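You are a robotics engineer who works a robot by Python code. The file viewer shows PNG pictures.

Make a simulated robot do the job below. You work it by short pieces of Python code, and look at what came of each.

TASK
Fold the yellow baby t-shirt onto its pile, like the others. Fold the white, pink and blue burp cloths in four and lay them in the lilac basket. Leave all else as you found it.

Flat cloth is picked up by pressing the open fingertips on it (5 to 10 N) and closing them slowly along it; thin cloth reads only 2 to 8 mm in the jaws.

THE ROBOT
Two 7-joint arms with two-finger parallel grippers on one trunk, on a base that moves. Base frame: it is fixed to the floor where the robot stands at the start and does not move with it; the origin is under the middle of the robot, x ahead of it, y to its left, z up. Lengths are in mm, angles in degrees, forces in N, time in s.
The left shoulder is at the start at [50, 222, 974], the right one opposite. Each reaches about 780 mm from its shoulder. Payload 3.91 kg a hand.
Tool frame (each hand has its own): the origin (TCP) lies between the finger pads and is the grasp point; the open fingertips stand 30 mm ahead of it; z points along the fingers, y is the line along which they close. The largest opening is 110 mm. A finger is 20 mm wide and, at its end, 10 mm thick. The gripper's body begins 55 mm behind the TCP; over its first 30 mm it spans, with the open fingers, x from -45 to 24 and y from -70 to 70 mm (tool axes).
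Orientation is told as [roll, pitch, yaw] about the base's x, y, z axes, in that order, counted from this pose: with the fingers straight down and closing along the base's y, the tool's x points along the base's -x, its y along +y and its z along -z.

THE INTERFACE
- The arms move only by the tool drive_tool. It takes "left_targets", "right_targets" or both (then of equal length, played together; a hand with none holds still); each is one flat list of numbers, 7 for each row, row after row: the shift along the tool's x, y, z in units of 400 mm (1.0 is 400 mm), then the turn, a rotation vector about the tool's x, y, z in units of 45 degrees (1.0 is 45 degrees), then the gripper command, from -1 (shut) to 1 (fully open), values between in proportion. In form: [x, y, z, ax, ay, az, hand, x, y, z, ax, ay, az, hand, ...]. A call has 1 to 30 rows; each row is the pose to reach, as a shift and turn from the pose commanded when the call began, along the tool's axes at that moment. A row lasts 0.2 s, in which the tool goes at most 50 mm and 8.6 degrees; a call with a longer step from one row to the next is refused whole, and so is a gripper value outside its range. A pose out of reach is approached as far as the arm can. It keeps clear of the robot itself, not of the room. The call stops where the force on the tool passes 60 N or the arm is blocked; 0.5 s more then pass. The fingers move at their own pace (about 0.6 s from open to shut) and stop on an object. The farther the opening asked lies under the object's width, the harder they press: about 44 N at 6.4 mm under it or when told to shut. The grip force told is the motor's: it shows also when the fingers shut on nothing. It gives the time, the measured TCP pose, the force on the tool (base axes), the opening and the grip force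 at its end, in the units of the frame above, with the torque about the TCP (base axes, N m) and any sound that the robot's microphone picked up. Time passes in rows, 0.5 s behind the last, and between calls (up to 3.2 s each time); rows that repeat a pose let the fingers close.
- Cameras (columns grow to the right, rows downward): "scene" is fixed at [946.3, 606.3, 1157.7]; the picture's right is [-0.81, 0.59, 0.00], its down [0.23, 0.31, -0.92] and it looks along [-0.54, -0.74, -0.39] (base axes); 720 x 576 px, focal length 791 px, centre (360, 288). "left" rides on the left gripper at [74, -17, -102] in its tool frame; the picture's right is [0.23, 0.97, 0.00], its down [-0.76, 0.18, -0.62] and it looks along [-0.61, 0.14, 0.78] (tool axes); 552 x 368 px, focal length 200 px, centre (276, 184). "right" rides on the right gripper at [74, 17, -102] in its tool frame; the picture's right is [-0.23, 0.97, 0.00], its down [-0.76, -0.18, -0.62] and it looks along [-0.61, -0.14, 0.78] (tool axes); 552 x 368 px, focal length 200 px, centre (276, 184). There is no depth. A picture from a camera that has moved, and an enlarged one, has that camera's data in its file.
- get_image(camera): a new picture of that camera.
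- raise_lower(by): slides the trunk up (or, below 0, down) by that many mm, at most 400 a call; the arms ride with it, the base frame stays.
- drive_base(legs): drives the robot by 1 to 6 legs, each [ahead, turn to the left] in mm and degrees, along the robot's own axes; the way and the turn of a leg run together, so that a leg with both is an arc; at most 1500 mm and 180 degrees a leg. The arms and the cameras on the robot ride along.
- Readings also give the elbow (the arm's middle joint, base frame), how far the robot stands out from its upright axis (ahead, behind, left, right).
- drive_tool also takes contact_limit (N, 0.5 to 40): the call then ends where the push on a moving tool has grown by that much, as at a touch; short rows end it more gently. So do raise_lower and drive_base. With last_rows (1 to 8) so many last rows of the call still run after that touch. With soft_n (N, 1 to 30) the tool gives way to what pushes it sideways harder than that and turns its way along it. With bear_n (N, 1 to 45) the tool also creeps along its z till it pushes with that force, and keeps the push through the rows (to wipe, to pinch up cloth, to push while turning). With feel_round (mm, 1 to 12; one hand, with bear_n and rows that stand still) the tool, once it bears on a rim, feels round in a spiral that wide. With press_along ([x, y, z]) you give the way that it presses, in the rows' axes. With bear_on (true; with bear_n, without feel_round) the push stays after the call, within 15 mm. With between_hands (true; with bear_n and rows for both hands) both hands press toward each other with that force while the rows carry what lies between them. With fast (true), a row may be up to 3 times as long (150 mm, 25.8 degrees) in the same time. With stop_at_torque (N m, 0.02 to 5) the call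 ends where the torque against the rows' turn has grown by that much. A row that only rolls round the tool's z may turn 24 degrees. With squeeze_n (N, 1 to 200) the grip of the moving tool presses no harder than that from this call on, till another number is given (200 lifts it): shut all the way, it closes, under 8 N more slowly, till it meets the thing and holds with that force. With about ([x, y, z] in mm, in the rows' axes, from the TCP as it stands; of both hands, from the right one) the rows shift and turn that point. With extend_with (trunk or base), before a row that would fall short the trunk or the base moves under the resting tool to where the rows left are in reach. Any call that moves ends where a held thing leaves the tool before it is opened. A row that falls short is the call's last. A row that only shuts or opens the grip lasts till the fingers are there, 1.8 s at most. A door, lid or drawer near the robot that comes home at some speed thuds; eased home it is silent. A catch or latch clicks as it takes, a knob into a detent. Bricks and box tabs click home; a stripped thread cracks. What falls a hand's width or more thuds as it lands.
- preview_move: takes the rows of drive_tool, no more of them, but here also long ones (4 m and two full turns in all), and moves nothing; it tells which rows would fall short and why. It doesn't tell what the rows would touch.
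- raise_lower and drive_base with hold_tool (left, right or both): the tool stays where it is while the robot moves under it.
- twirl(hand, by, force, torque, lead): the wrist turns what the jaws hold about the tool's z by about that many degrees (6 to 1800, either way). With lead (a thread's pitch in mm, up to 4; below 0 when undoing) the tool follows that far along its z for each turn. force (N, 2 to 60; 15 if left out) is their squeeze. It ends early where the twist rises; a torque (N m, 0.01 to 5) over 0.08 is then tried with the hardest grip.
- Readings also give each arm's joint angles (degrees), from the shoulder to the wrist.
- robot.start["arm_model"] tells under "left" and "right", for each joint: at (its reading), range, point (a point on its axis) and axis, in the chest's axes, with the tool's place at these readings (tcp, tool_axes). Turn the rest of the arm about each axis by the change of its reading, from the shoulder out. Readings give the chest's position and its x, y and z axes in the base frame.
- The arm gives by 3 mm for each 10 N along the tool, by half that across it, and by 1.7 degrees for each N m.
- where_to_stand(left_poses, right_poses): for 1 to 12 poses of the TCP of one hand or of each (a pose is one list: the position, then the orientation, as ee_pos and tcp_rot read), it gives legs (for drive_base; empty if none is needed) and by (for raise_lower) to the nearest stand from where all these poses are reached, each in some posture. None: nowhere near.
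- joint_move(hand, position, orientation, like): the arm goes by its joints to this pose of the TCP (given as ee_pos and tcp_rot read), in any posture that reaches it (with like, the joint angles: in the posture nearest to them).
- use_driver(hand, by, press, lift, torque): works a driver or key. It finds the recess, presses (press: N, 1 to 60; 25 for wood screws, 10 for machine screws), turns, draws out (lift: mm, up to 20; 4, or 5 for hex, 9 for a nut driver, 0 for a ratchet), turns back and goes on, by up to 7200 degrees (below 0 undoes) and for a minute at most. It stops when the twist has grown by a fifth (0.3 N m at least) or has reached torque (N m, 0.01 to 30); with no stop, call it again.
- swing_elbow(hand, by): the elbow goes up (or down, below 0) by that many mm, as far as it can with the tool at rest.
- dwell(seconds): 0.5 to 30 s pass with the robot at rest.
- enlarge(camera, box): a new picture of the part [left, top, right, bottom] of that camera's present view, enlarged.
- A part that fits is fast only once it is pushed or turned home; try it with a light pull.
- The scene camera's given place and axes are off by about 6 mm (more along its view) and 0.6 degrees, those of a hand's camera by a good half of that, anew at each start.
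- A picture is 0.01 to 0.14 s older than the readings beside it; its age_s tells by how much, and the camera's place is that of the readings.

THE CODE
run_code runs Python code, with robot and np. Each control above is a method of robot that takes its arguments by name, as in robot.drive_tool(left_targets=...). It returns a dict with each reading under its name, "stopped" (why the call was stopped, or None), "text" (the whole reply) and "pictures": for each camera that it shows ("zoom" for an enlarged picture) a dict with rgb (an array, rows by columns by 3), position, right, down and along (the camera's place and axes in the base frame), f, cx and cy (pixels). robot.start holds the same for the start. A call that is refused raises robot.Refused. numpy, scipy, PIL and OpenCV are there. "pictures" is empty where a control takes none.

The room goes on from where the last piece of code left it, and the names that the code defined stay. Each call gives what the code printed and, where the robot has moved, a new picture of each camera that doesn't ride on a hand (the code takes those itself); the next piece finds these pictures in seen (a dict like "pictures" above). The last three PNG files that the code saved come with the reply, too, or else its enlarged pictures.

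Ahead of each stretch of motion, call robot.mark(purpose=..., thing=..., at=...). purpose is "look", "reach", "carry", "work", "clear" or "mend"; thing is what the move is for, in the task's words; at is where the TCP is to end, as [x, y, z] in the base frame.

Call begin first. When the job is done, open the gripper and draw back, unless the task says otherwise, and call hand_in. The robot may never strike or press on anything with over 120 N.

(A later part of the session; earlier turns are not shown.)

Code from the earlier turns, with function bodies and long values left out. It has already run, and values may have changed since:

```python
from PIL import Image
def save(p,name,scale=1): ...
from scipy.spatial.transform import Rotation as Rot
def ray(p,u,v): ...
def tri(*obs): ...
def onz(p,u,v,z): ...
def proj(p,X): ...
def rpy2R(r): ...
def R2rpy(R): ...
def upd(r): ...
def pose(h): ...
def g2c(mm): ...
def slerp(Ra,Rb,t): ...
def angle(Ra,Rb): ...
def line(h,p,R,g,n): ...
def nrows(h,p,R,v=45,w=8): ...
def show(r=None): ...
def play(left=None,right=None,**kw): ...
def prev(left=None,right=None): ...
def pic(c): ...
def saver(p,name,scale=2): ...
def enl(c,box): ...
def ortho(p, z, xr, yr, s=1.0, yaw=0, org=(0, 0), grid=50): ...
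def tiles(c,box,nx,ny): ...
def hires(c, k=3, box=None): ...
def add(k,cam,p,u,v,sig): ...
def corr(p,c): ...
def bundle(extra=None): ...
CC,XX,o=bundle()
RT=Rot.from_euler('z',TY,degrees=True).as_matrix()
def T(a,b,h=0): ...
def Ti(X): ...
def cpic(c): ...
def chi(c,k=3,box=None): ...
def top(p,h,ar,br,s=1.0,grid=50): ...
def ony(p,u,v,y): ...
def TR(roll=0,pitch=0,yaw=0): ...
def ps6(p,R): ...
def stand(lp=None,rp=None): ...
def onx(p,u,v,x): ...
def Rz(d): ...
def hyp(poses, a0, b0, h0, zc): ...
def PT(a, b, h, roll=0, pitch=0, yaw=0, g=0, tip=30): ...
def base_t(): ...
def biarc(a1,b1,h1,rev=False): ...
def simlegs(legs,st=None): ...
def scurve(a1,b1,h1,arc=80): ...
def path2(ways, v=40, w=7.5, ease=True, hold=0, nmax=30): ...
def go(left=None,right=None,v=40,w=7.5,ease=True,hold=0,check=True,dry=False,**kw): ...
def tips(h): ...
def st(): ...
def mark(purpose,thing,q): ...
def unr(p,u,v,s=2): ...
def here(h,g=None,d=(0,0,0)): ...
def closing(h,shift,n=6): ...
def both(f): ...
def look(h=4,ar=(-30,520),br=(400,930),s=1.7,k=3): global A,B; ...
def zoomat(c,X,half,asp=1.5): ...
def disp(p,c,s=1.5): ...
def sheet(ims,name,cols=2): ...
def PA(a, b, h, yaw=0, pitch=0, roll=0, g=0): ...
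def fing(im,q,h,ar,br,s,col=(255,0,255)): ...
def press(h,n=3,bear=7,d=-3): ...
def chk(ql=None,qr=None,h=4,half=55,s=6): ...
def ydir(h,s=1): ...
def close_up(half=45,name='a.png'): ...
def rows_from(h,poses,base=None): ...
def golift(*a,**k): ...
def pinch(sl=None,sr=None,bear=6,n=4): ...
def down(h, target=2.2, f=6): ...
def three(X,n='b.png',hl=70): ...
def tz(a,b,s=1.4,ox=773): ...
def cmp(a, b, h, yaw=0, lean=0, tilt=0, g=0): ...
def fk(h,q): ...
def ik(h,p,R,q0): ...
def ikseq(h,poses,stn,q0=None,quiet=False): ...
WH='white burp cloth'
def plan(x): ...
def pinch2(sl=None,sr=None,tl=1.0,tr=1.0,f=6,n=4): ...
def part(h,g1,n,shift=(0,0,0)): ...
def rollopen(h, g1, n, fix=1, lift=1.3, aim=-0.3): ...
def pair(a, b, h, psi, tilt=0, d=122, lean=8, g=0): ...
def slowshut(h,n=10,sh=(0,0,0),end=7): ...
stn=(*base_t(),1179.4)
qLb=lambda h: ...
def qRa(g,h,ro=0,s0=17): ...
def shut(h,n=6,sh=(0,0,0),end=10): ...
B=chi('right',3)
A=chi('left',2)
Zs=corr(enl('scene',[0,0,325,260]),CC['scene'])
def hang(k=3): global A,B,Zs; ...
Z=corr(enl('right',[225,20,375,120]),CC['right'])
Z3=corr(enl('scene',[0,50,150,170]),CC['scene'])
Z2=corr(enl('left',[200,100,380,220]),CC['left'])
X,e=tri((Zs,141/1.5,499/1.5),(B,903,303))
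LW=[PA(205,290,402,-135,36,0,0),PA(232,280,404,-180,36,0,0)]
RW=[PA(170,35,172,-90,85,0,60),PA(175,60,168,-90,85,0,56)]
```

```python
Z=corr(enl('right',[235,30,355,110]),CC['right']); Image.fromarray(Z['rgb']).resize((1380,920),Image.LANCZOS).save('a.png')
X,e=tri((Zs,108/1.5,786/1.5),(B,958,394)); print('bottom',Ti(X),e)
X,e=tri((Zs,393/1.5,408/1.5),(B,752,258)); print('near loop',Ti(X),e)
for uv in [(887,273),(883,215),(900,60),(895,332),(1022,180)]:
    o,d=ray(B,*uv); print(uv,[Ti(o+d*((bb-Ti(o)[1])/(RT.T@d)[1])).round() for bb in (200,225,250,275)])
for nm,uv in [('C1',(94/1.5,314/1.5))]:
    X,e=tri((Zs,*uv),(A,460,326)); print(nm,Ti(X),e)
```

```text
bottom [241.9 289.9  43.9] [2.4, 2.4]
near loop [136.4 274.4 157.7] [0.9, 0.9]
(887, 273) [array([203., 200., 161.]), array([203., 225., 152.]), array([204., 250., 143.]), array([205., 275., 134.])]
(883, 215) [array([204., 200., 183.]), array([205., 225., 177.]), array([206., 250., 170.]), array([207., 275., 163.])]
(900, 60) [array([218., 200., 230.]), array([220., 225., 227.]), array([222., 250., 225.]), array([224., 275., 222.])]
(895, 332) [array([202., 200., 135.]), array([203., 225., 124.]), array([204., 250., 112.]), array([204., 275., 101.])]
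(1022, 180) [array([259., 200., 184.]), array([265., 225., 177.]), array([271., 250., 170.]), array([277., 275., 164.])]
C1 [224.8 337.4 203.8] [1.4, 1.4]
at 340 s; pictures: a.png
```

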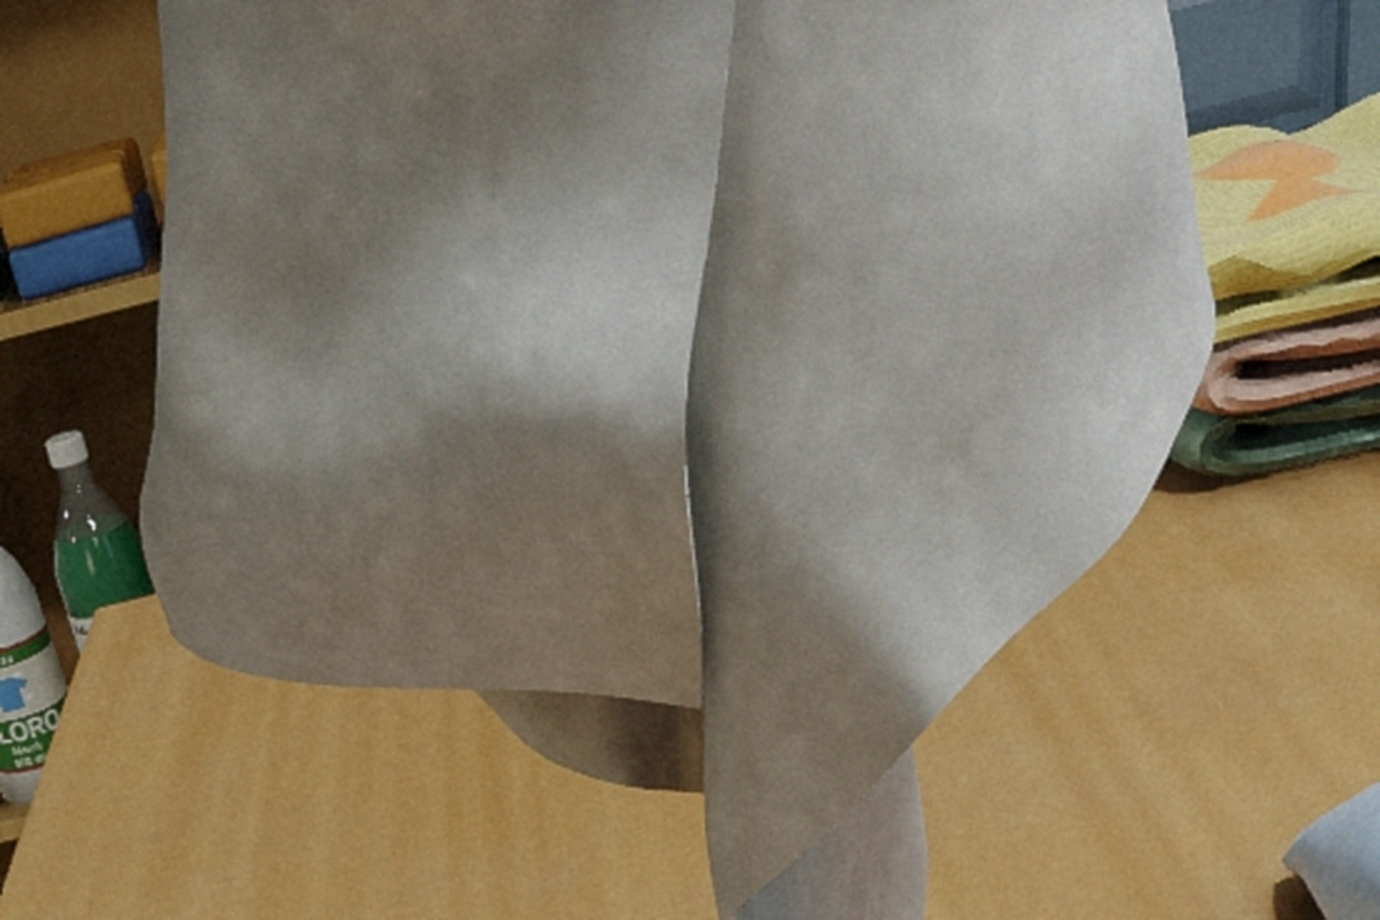

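```python
def spin(q,deg): return (q[0],q[1]@Rot.from_euler('z',deg,degrees=True).as_matrix(),q[2])
B0=B
RW=[spin(PA(168,205,171,-90,85,0,72),8)]
mark('reach',WH,PA(168,268,167,-90,85,0,72)); go(right=RW); st()
B=chi('right',3); Image.fromarray(B['rgb'][:700,300:1350]).save('b.png')
```

```text
left tip [232.5 280.9 404.3] rpy [ -0.4  36.  179.9] F [1.0, 0.3, -1.4] open 2.5 gf 22.5 J [144, 46, -107, 114, 100, -80, -117]
right tip [168.5 205.1 170.3] rpy [ -57.    80.6 -147.8] F [-1.2, -1.6, 4.0] open 72.5 gf 0.2 J [63, 38, -92, 109, -8, 13, -102]
t 341.3 chest z 1178.5
at 342 s; pictures: scene, b.png
```

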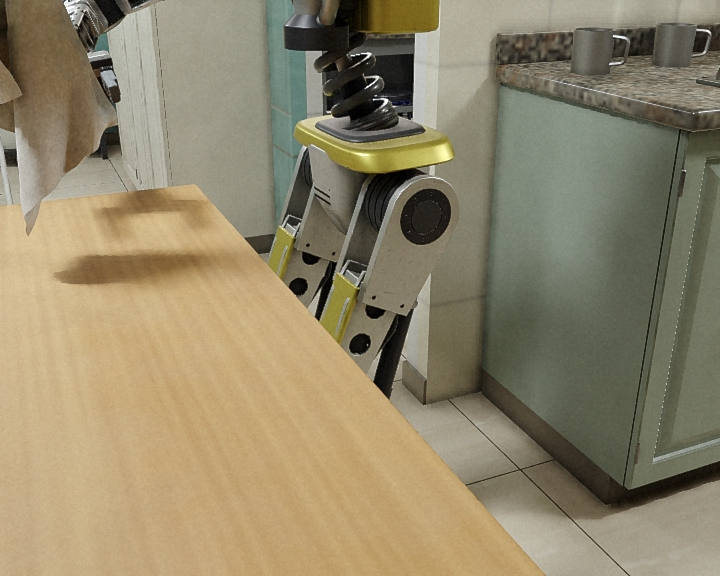

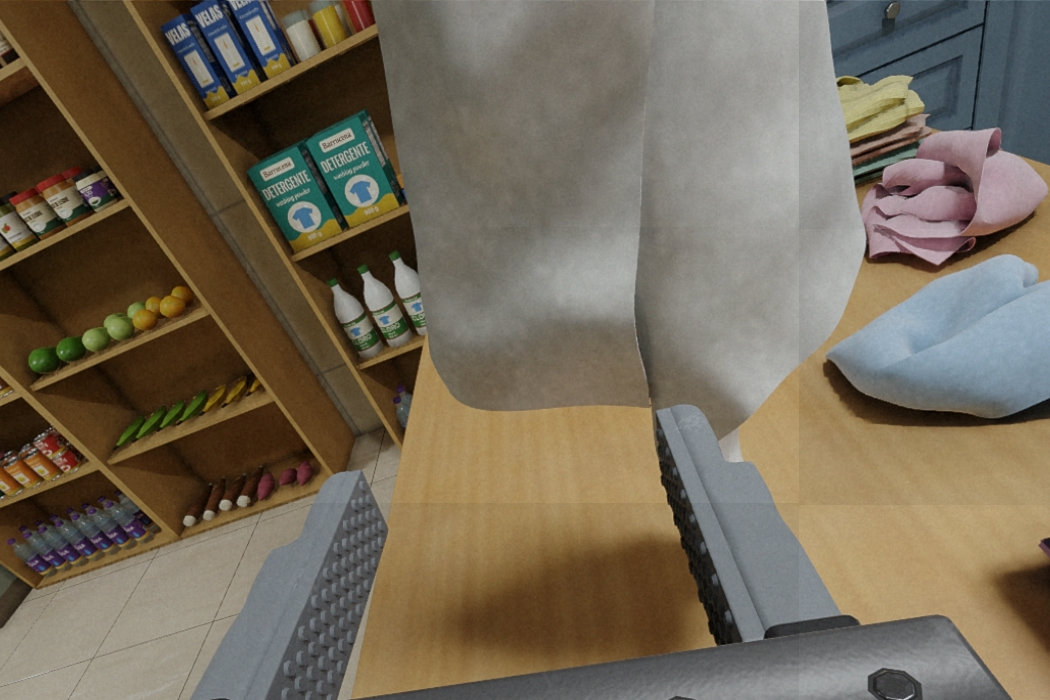

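```python
for nm,u0,u1 in [('Ka',(887,273),(950,407)),('edge',(883,215),(935,305)),('loop',(754,260),(757,400))]:
    X,e=tri((B0,*u0),(B,*u1)); print(nm,Ti(X),e)
Zs=corr(enl('scene',[0,0,325,260]),CC['scene']); Image.fromarray(disp(Zs,'scene',1.5)).save('c.png')
```

```text
Ka [205.  257.8 140.6] [0.6, 0.6]
edge [210.  302.3 156.2] [1.9, 1.9]
loop [134.8 293.4 150.6] [1.9, 1.9]
at 342 s; pictures: c.png
```

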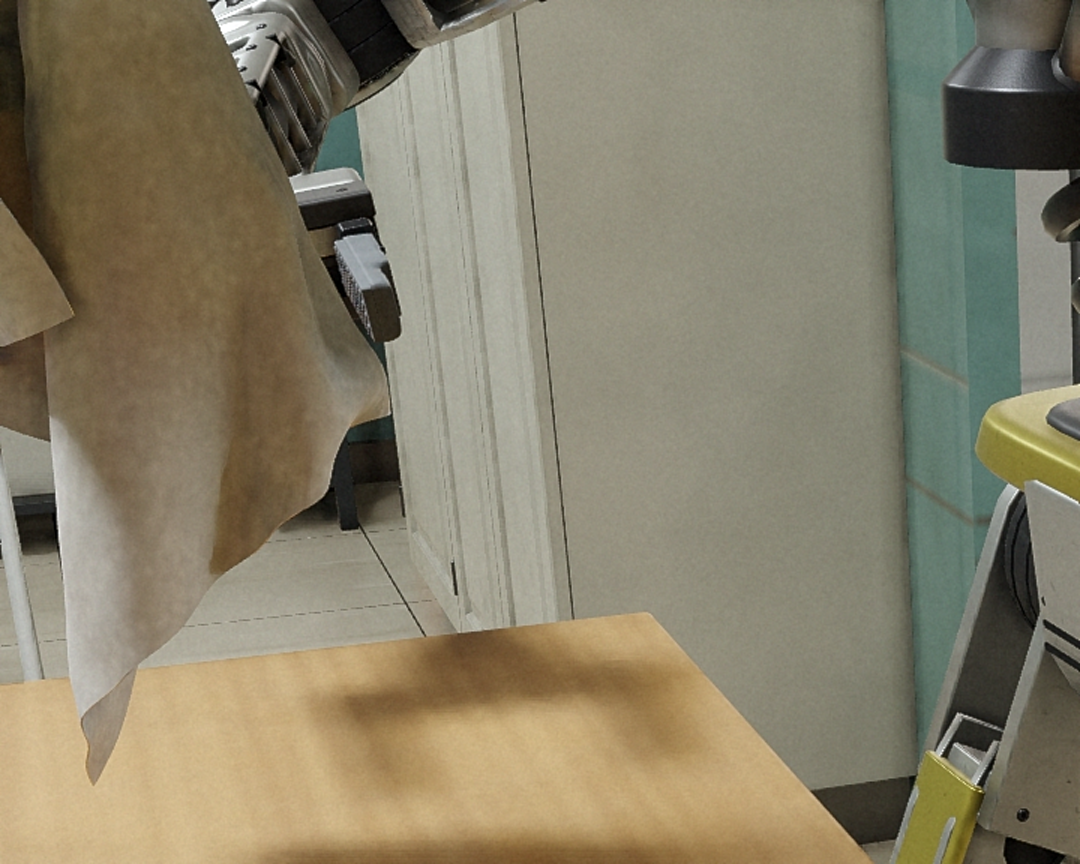

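```python
qq=lambda b,g,a=170,h=164: spin(PA(a,b,h,-90,85,0,g),8)
rows=[qq(225,74,170,168),qq(245,76,170,166),qq(262,76,170,165),qq(274,74),qq(281,70),qq(283,56,169),qq(283,40,168),qq(283,24,167),qq(283,12,167),qq(283,0,167),qq(283,0,167)]
play(right=rows); st()
B=chi('right',3); Image.fromarray(B['rgb'][:700,300:1350]).save('b.png')
Zs=corr(enl('scene',[0,0,325,260]),CC['scene']); Image.fromarray(disp(Zs,'scene',1.5)).save('c.png')
```

```text
left tip [232.4 281.  404.2] rpy [ -0.3  36.  179.9] F [1.2, -0.2, -1.7] open 2.5 gf 22.5 J [144, 46, -107, 114, 100, -80, -117]
right tip [167.1 282.8 164.2] rpy [ -59.6   80.3 -149.8] F [0.3, -2.3, 3.7] open 2.5 gf 7.2 J [63, 23, -92, 100, -9, 8, -100]
t 349.1 chest z 1178.5
at 349 s; pictures: scene, b.png, c.png
```

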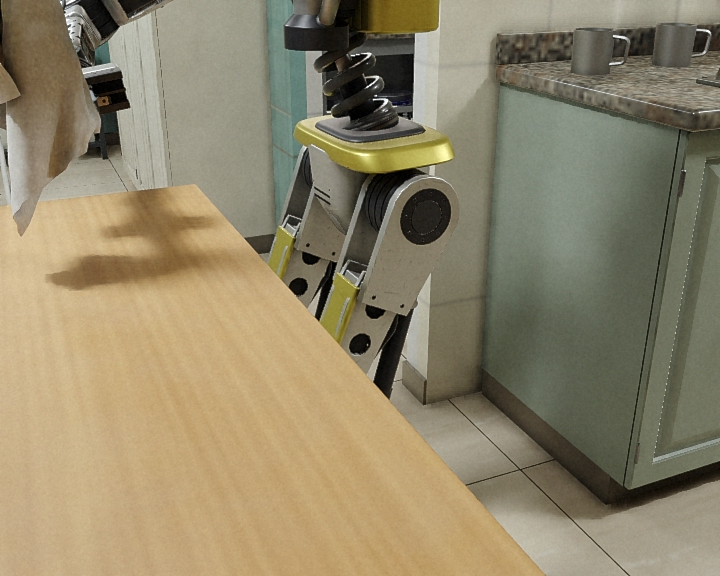

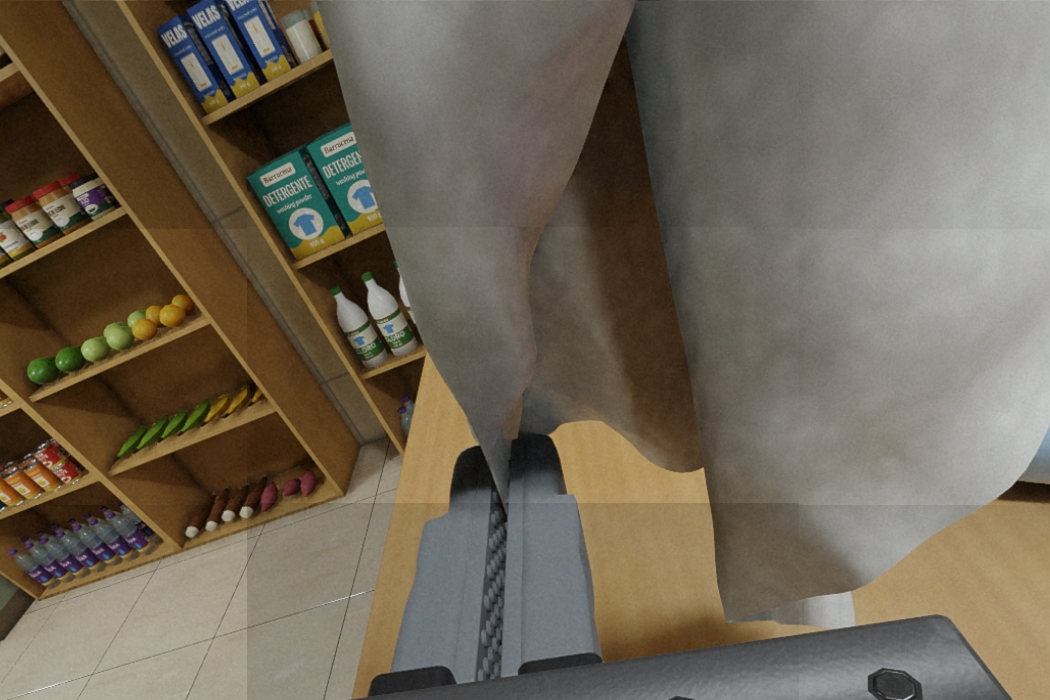

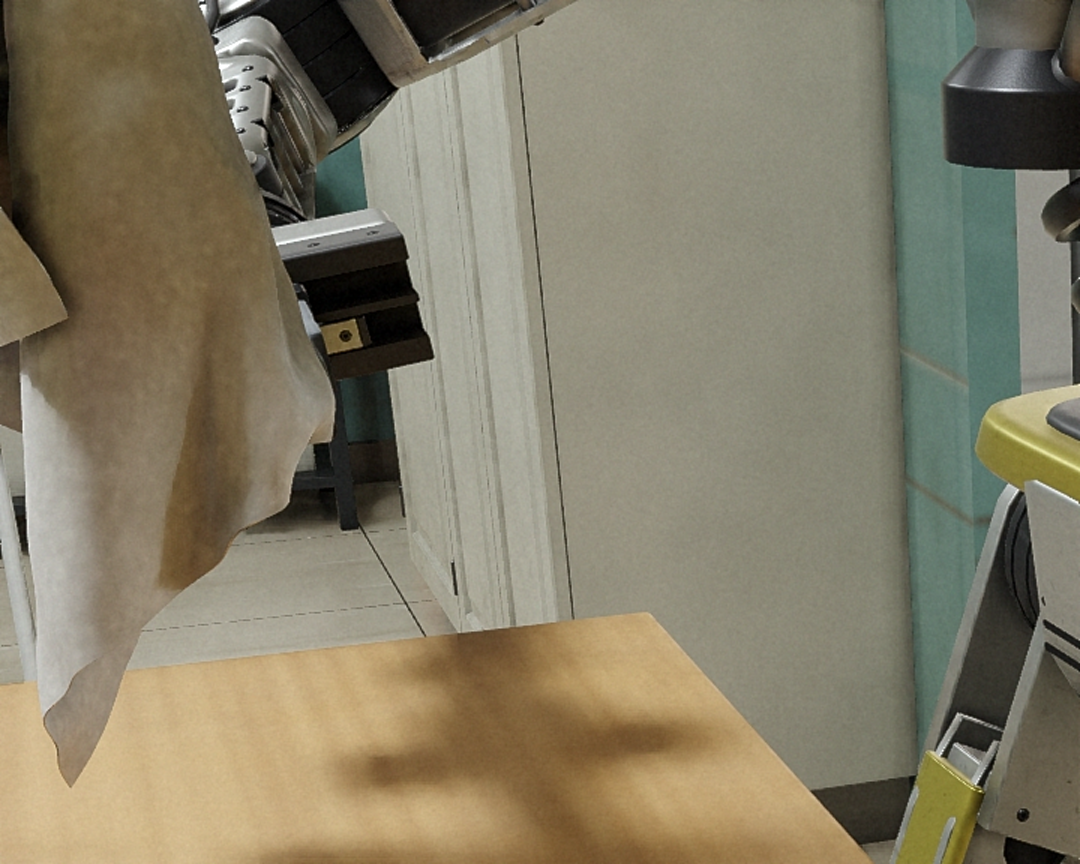

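```python
def two(c,d,L): d=np.array(d,float); d/=np.linalg.norm(d); c=np.array(c,float); return c+d*L/2,c-d*L/2
LW=[];RW=[]
for c,d,L,yl,pl,pr,sp in [((192,250,305),(0.15,0.55,0.82),246,-142,25,56,4),((172,205,322),(0.05,0.88,0.47),250,-110,8,32,1),((155,170,318),(0,1,0),255,-90,-9,7,0)]:
    l,r_=two(c,d,L); LW.append(PA(*l,yl,pl,0,0)); RW.append(spin(PA(*r_,-90,pr,0,0),sp))
ikseq('left',LW,stn); ikseq('right',RW,stn)
mark('work',WH,RW[-1]); go(left=LW,right=RW,w=6); st()
def hang2():
    global A,B,Zs
    B=chi('right',2); A=chi('left',2); Zs=corr(enl('scene',[0,0,325,260]),CC['scene'])
    Image.fromarray(B['rgb']).save('b.png'); Image.fromarray(A['rgb']).save('a.png'); Image.fromarray(disp(Zs,'scene',1.3)).save('c.png')
hang2()
```

```text
left 0 [210. 318. 406.] [ 145   38 -111  103  109  -98  -89] 
  left 1 [178. 315. 381.] [ 143   39 -114   98  124 -101  -61] 
  left 2 [155. 298. 318.] [ 133   53 -108  110  125  -90  -37] 
  right 0 [174. 182. 204.] [ 117   28 -127  116  -10   10  -69] 
  right 1 [166.  95. 263.] [ 135   34 -124  117  -42   43  -29] 
  right 2 [155.  42. 318.] [ 137   30 -111  108  -48   78  -19] 
left tip [154.8 296.2 317.8] rpy [ -0.3  -9.4 -89.9] F [0.3, -0.3, 0.5] open 2.2 gf 22.0 J [143, 50, -120, 110, 130, -85, -41]
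right tip [154.7  42.4 318.9] rpy [  0.2   7.2 -90. ] F [1.0, 0.0, -0.7] open 2.5 gf 6.2 J [159, 16, -138, 108, -23, 63, -40]
t 353.9 chest z 1178.9
at 354 s; pictures: scene, b.png, a.png, c.png
```

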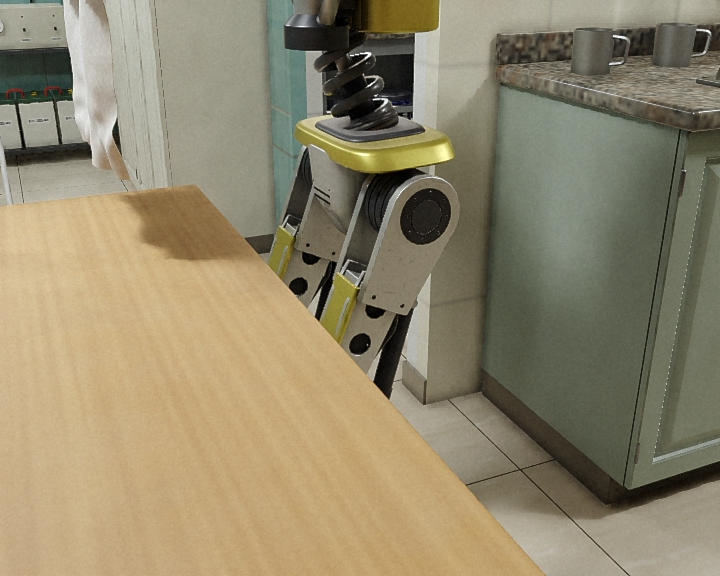

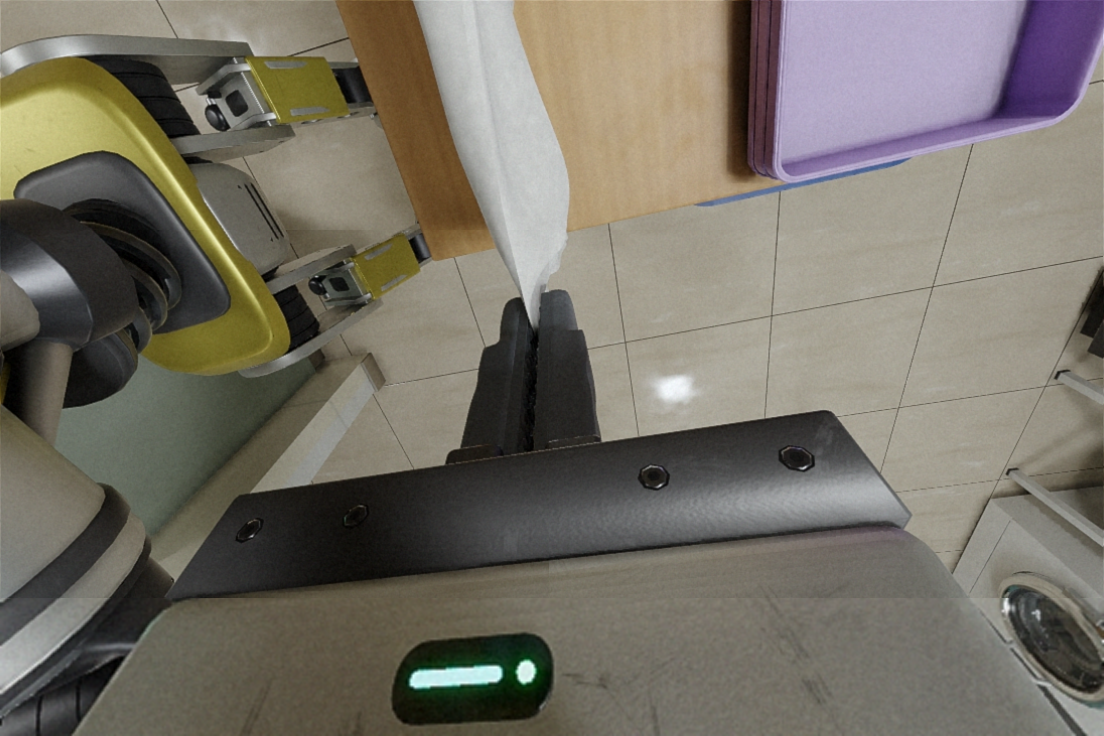

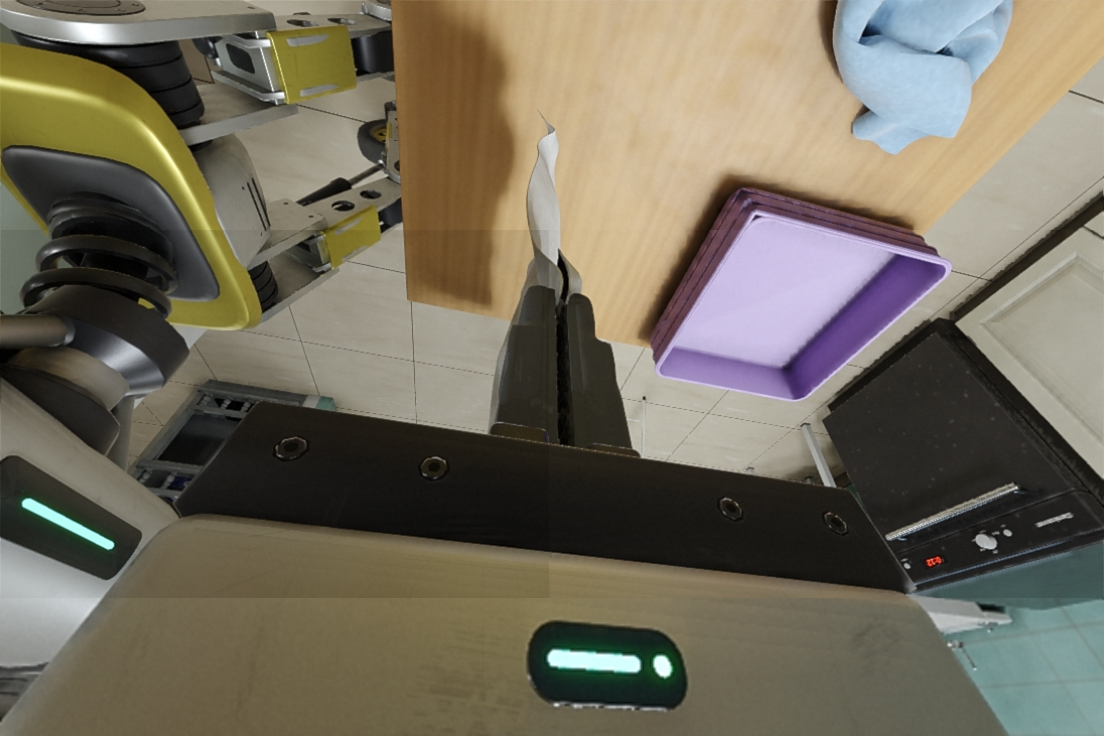

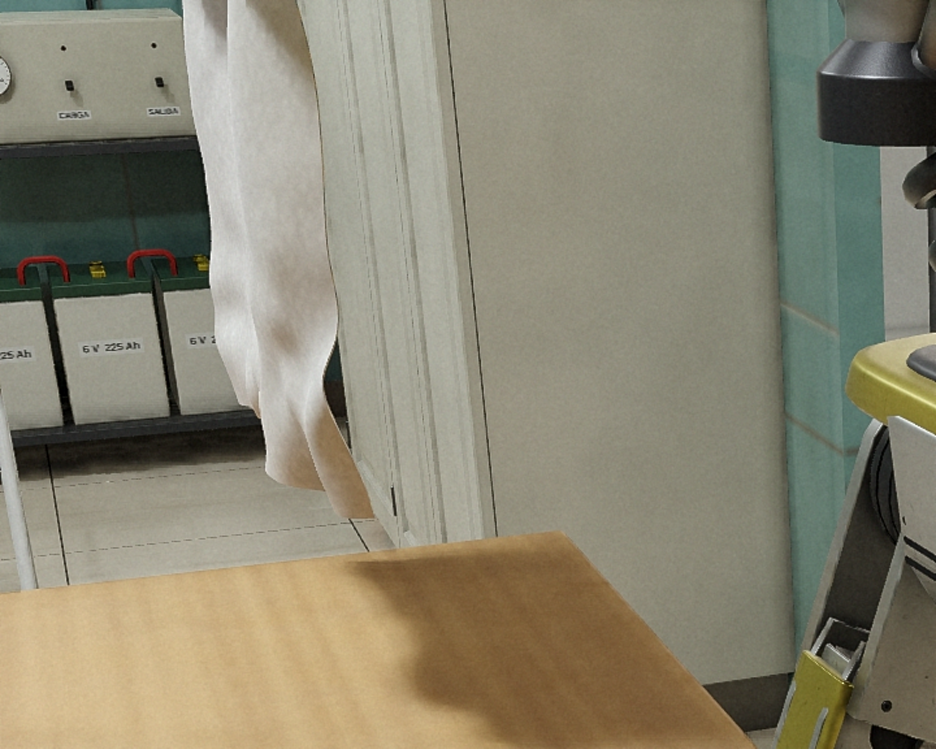

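```python
X,e=tri((Zs,374/1.3,518/1.3),(A,540,110)); print('C1',Ti(X),e)
for uv in [(258,416),(268,480)]:
    o,d=ray(Zs,uv[0]/1.3,uv[1]/1.3); print(uv,[Ti(o+d*((bb-Ti(o)[1])/(RT.T@d)[1])).round() for bb in (25,100,200,300)])
def pr(a,h,t,b=170,d=256,ll=9,lr=7,gl=0,gr=0,dh=0):
    return cmp(a,b+d/2,h,-90,-ll,t,gl),cmp(a,b-d/2,h+dh,-90,lr,t,gr)
W=[pr(70,290,-14),pr(18,262,-26),pr(22,232,-26),pr(75,200,-20),pr(150,140,-12),pr(215,75,-5),pr(268,24,0)]
LW,RW=[x[0] for x in W],[x[1] for x in W]
ikseq('left',LW,stn); ikseq('right',RW,stn); go(left=LW,right=RW,dry=True)
```

```text
C1 [133.3 299.6  98.3] [1.8, 1.8]
(258, 416) [array([150.,  25.,  82.]), array([156., 100.,  98.]), array([164., 200., 120.]), array([173., 300., 142.])]
(268, 480) [array([149.,  25.,  50.]), array([155., 100.,  68.]), array([164., 200.,  93.]), array([172., 300., 117.])]
  left 0 [ 70. 298. 290.] [ 133   58 -110  121  134  -93  -31] 
  left 1 [ 18. 298. 262.] [ 125   61 -108  127  138  -95  -26] 
  left 2 [ 22. 298. 232.] [ 118   62 -106  128  132  -93  -26] 
  left 3 [ 75. 298. 200.] [ 111   58 -106  121  123  -89  -31] 
  left 4 [150. 298. 140.] [ 101   53 -105  111  109  -82  -37] 
  left 5 [215. 298.  75.] [  90   48 -103  100   98  -74  -43] 
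  left 6 [268. 298.  24.] [ 81  42 -99  87  91 -68 -49] 
  right 0 [ 70.  42. 290.] [ 142   30 -117  118  -33   73  -19] 
  right 1 [ 18.  42. 262.] [ 128   33 -109  123  -33   73  -11] 
  right 2 [ 22.  42. 232.] [ 120   34 -106  124  -41   73   -8] 
  right 3 [ 75.  42. 200.] [ 113   33 -106  119  -53   74  -10] 
  right 4 [150.  42. 140.] [ 103   32 -107  109  -69   73  -15] 
  right 5 [215.  42.  75.] [  93   29 -106   99  -82   70  -20] 
  right 6 [268.  42.  24.] [  84   26 -104   87  -91   67  -26] 
PREVIEW (15 rows): every row is in reach
at 354 s; pictures: scene
```

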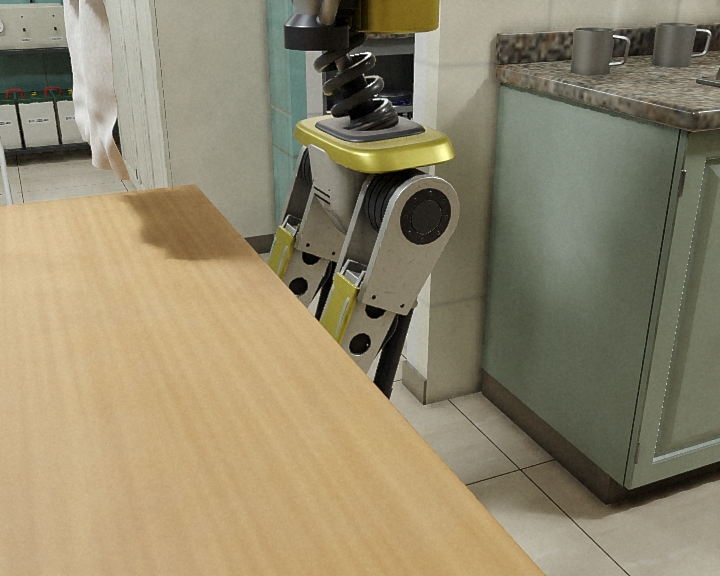

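```python
W=[pr(70,292,-14),pr(8,258,-27),pr(4,215,-28),pr(62,185,-21),pr(140,135,-12),pr(208,72,-4),pr(256,24,4)]
LW,RW=[x[0] for x in W],[x[1] for x in W]
mark('work',WH,RW[-1]); go(left=LW,right=RW,v=28); st()
Zs=zoomat('scene',T(150,200,10),150); Image.fromarray(disp(Zs,'scene',1.6)).save('c.png'); close_up(55,'b.png')
A=chi('left',2); Image.fromarray(top(A,2,(-20,360),(-10,360),2.4)).save('a.png')
```

```text
left tip [257.3 298.8  24.4] rpy [  4.3  -8.9 -90.7] F [-1.1, 1.1, -1.7] open 2.2 gf 22.5 J [98, 41, -125, 95, 98, -51, -44]
right tip [255.5  40.9  23.2] rpy [  4.    6.8 -89.3] F [0.4, -0.6, 0.6] open 2.5 gf 7.3 J [100, 21, -127, 94, -83, 49, -19]
t 359.2 chest z 1178.8
at 359 s; pictures: scene, c.png, b.png, a.png
```

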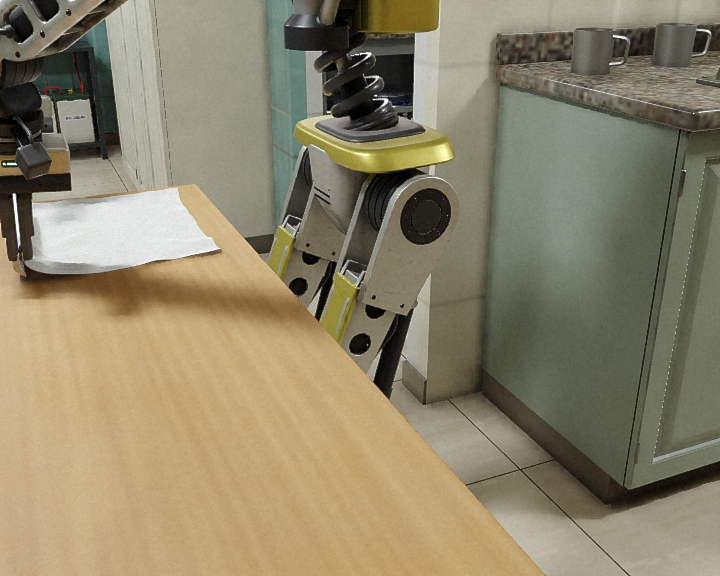

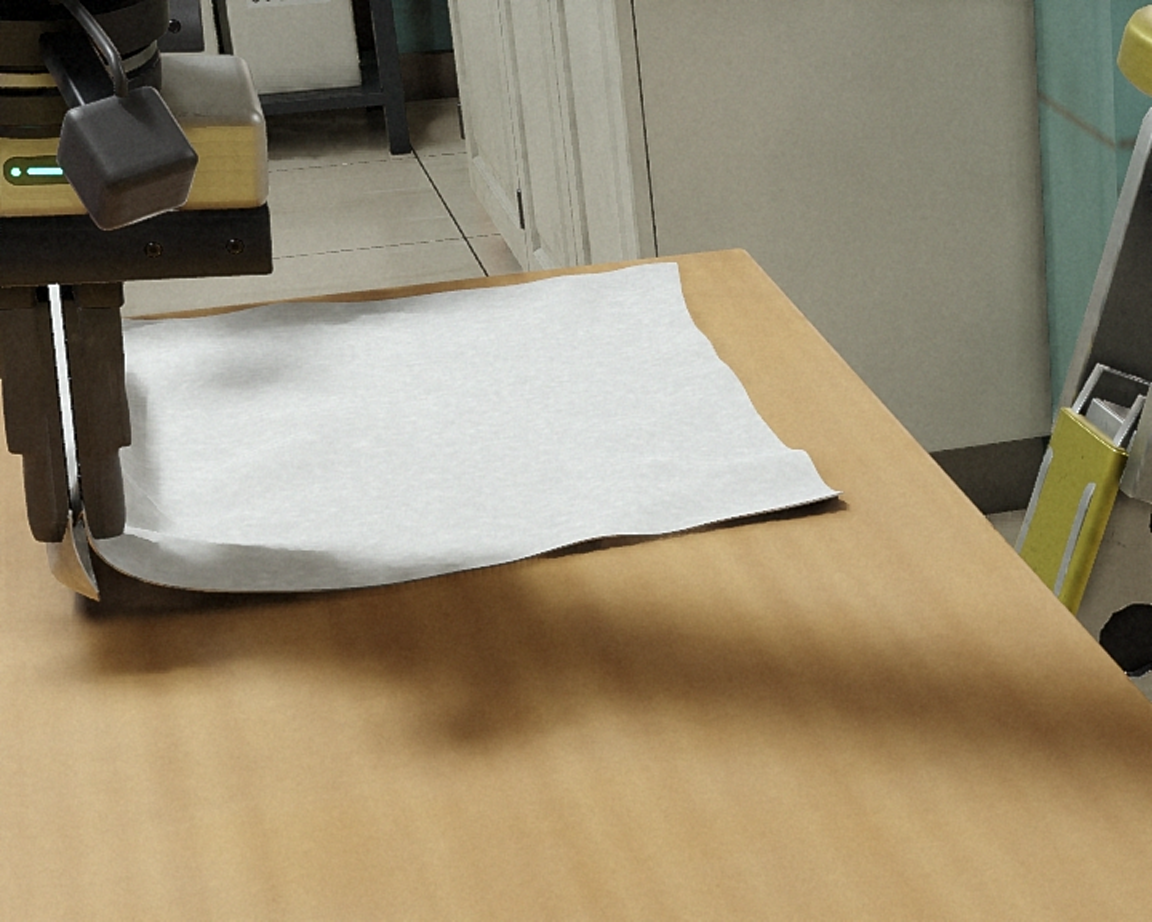

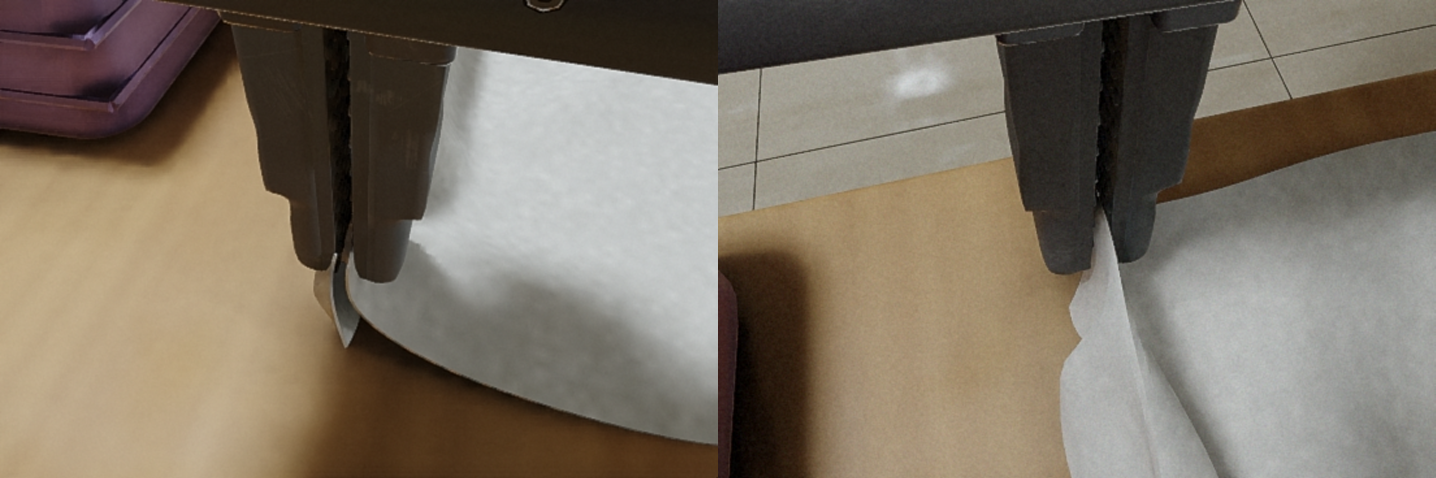

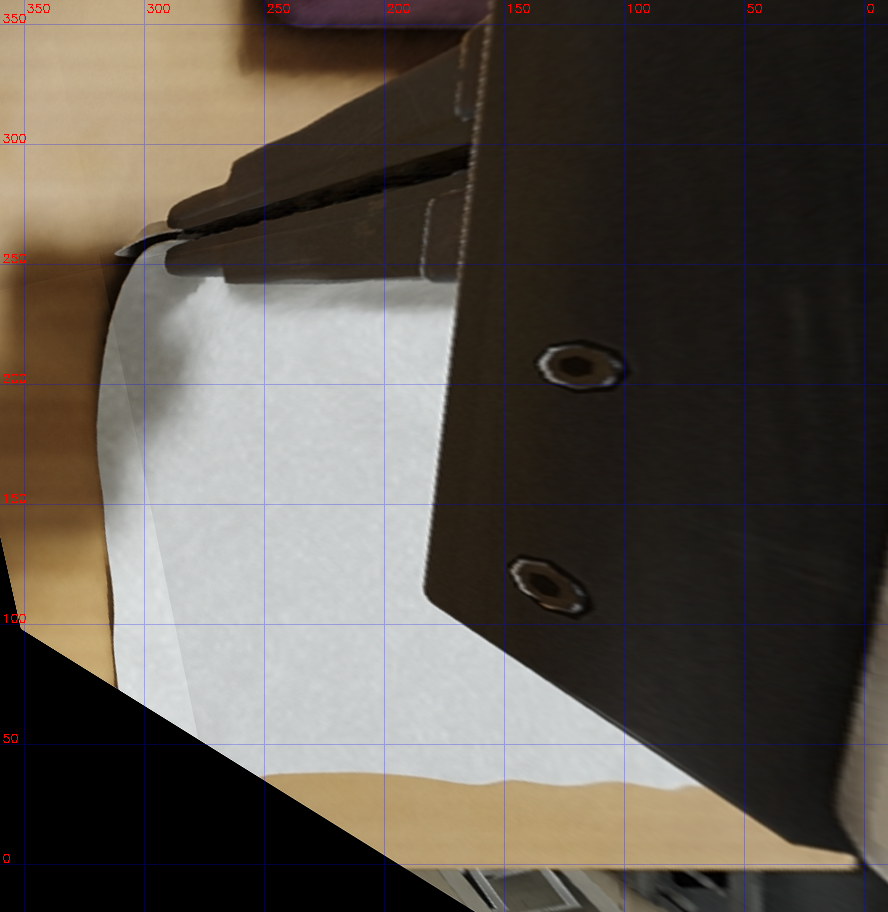

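```python
def Lq(a,h,t,g,ll=9): return cmp(a,298,h,-90,-ll,t,g)
def Rq(a,h,t,g,lr=7): return cmp(a,42,h,-90,lr,t,g)
LR=[Lq(264,25,11,0),Lq(270,24,18,0),Lq(272,20,24,0),Lq(268,13,20,0,7),Lq(264,7,13,0,5),Lq(261,3.5,6,0,3),Lq(261,0.5,0,0,1),Lq(261,-0.2,0,0,0)]+[Lq(261+g*0.5+g*0.08,-0.2,0,g,0) for g in (14,28,42,54)]
RR=[Rq(262,24,11,0),Rq(268,22,18,0),Rq(272,18,24,0),Rq(273,14,26,0),Rq(273,12,26,0),Rq(273,12,26,10),Rq(275,15,24,22),Rq(277,19,20,32),Rq(277,24,15,42),Rq(275,30,10,50),Rq(272,36,5,54),Rq(268,42,0,54)]
mark('clear',WH,RR[-1]); play(left=LR,right=RR); st()
close_up(65,'b.png'); Zs=zoomat('scene',T(200,200,10),150); Image.fromarray(disp(Zs,'scene',1.6)).save('c.png')
```

```text
left tip [292.3 297.8   1.6] rpy [  0.1  -0.2 -90. ] F [-1.5, 2.1, 4.0] open 53.6 gf 0.0 J [90, 30, -118, 79, 96, -63, -46]
right tip [268.   42.3  42.4] rpy [ -0.3   6.9 -89.9] F [0.6, 0.4, 1.3] open 54.2 gf 0.0 J [96, 23, -118, 88, -79, 59, -27]
t 362.0 chest z 1179.1
at 362 s; pictures: scene, b.png, c.png
```

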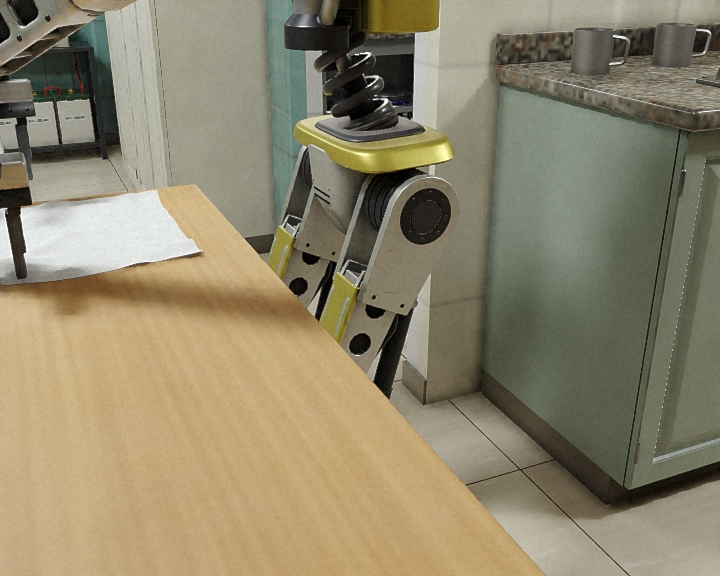

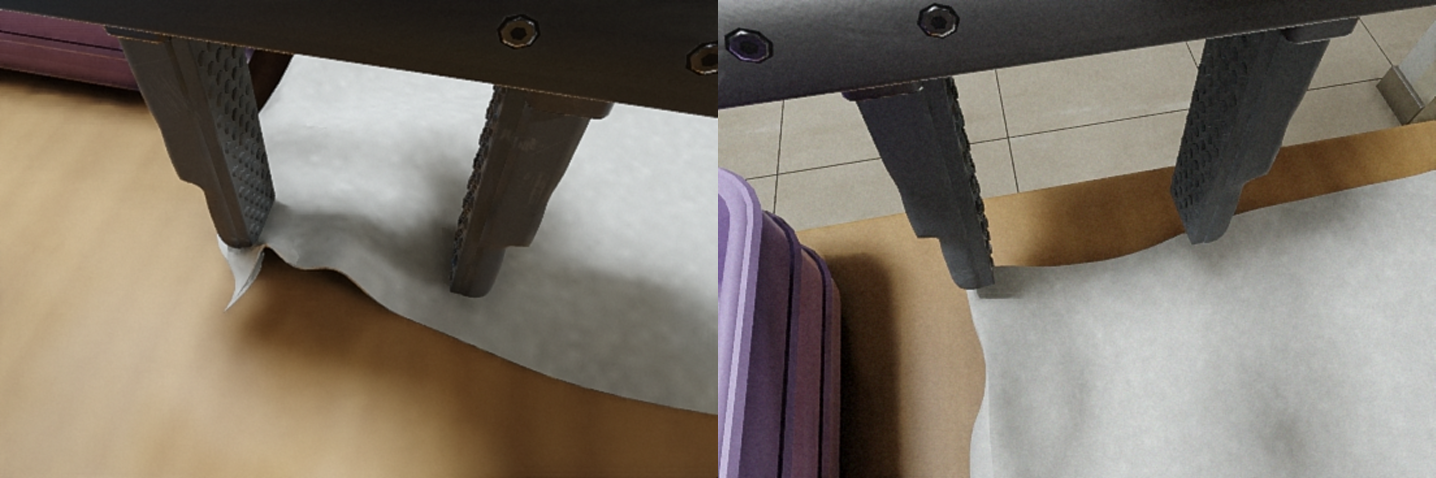

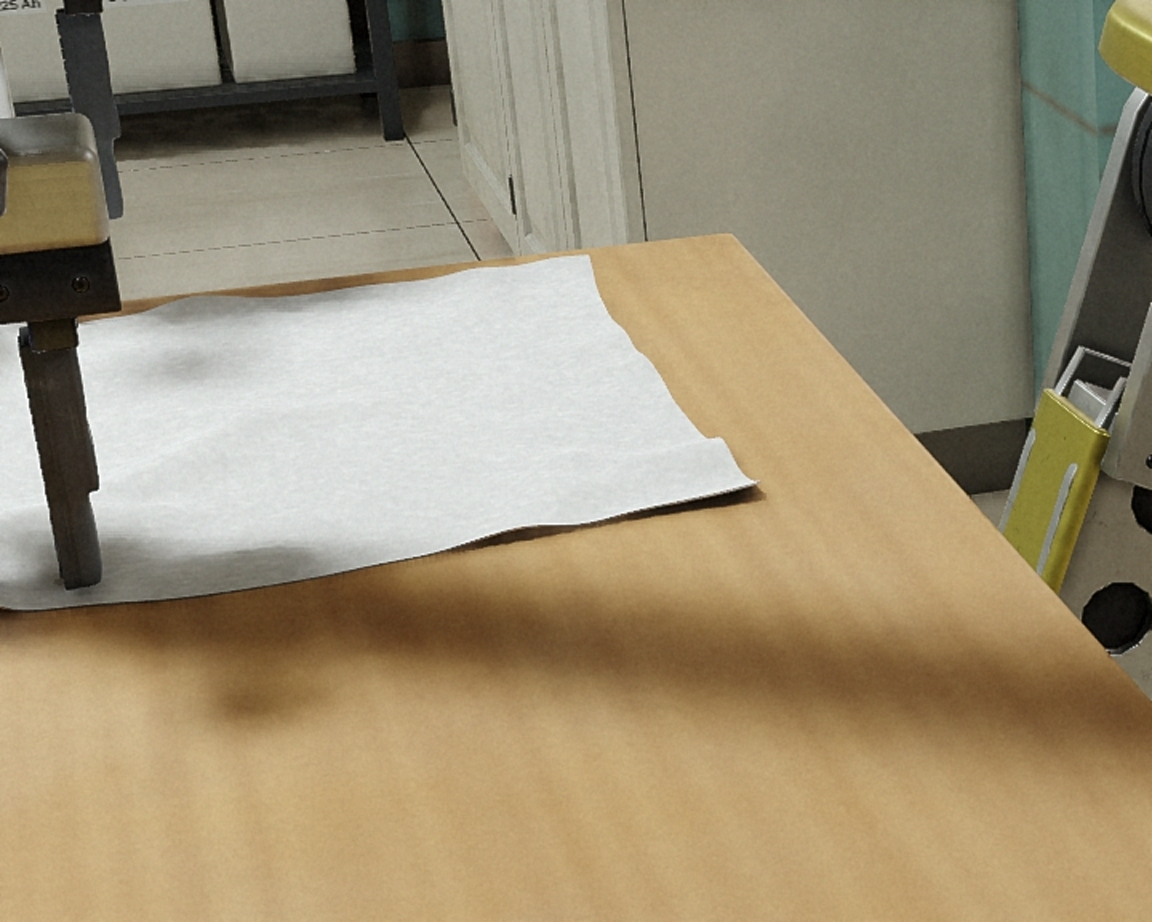

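```python
LW=[Lq(288,25,0,54,0),Lq(245,80,0,54,0),cmp(200,305,95,-90,0,0,54)]
RW=[Rq(255,60,0,54,5),Rq(225,85,0,54,2),cmp(200,38,95,-90,0,0,54)]
mark('reach',WH,Lq(200,2,0,54)); go(left=LW,right=RW); st()
look(2,(20,380),(-10,360),2.6)
```

```text
left tip [200.4 305.2  93.8] rpy [  0.    0.5 -90. ] F [1.0, 1.1, -0.9] open 53.6 gf 0.1 J [106, 45, -119, 110, 95, -70, -32]
right tip [199.6  37.8  94.6] rpy [  0.3   0.1 -90.3] F [0.4, -2.1, 2.2] open 54.2 gf 0.1 J [107, 24, -118, 106, -81, 66, -10]
t 363.6 chest z 1178.6
at 364 s; pictures: scene, a.png, b.png
```

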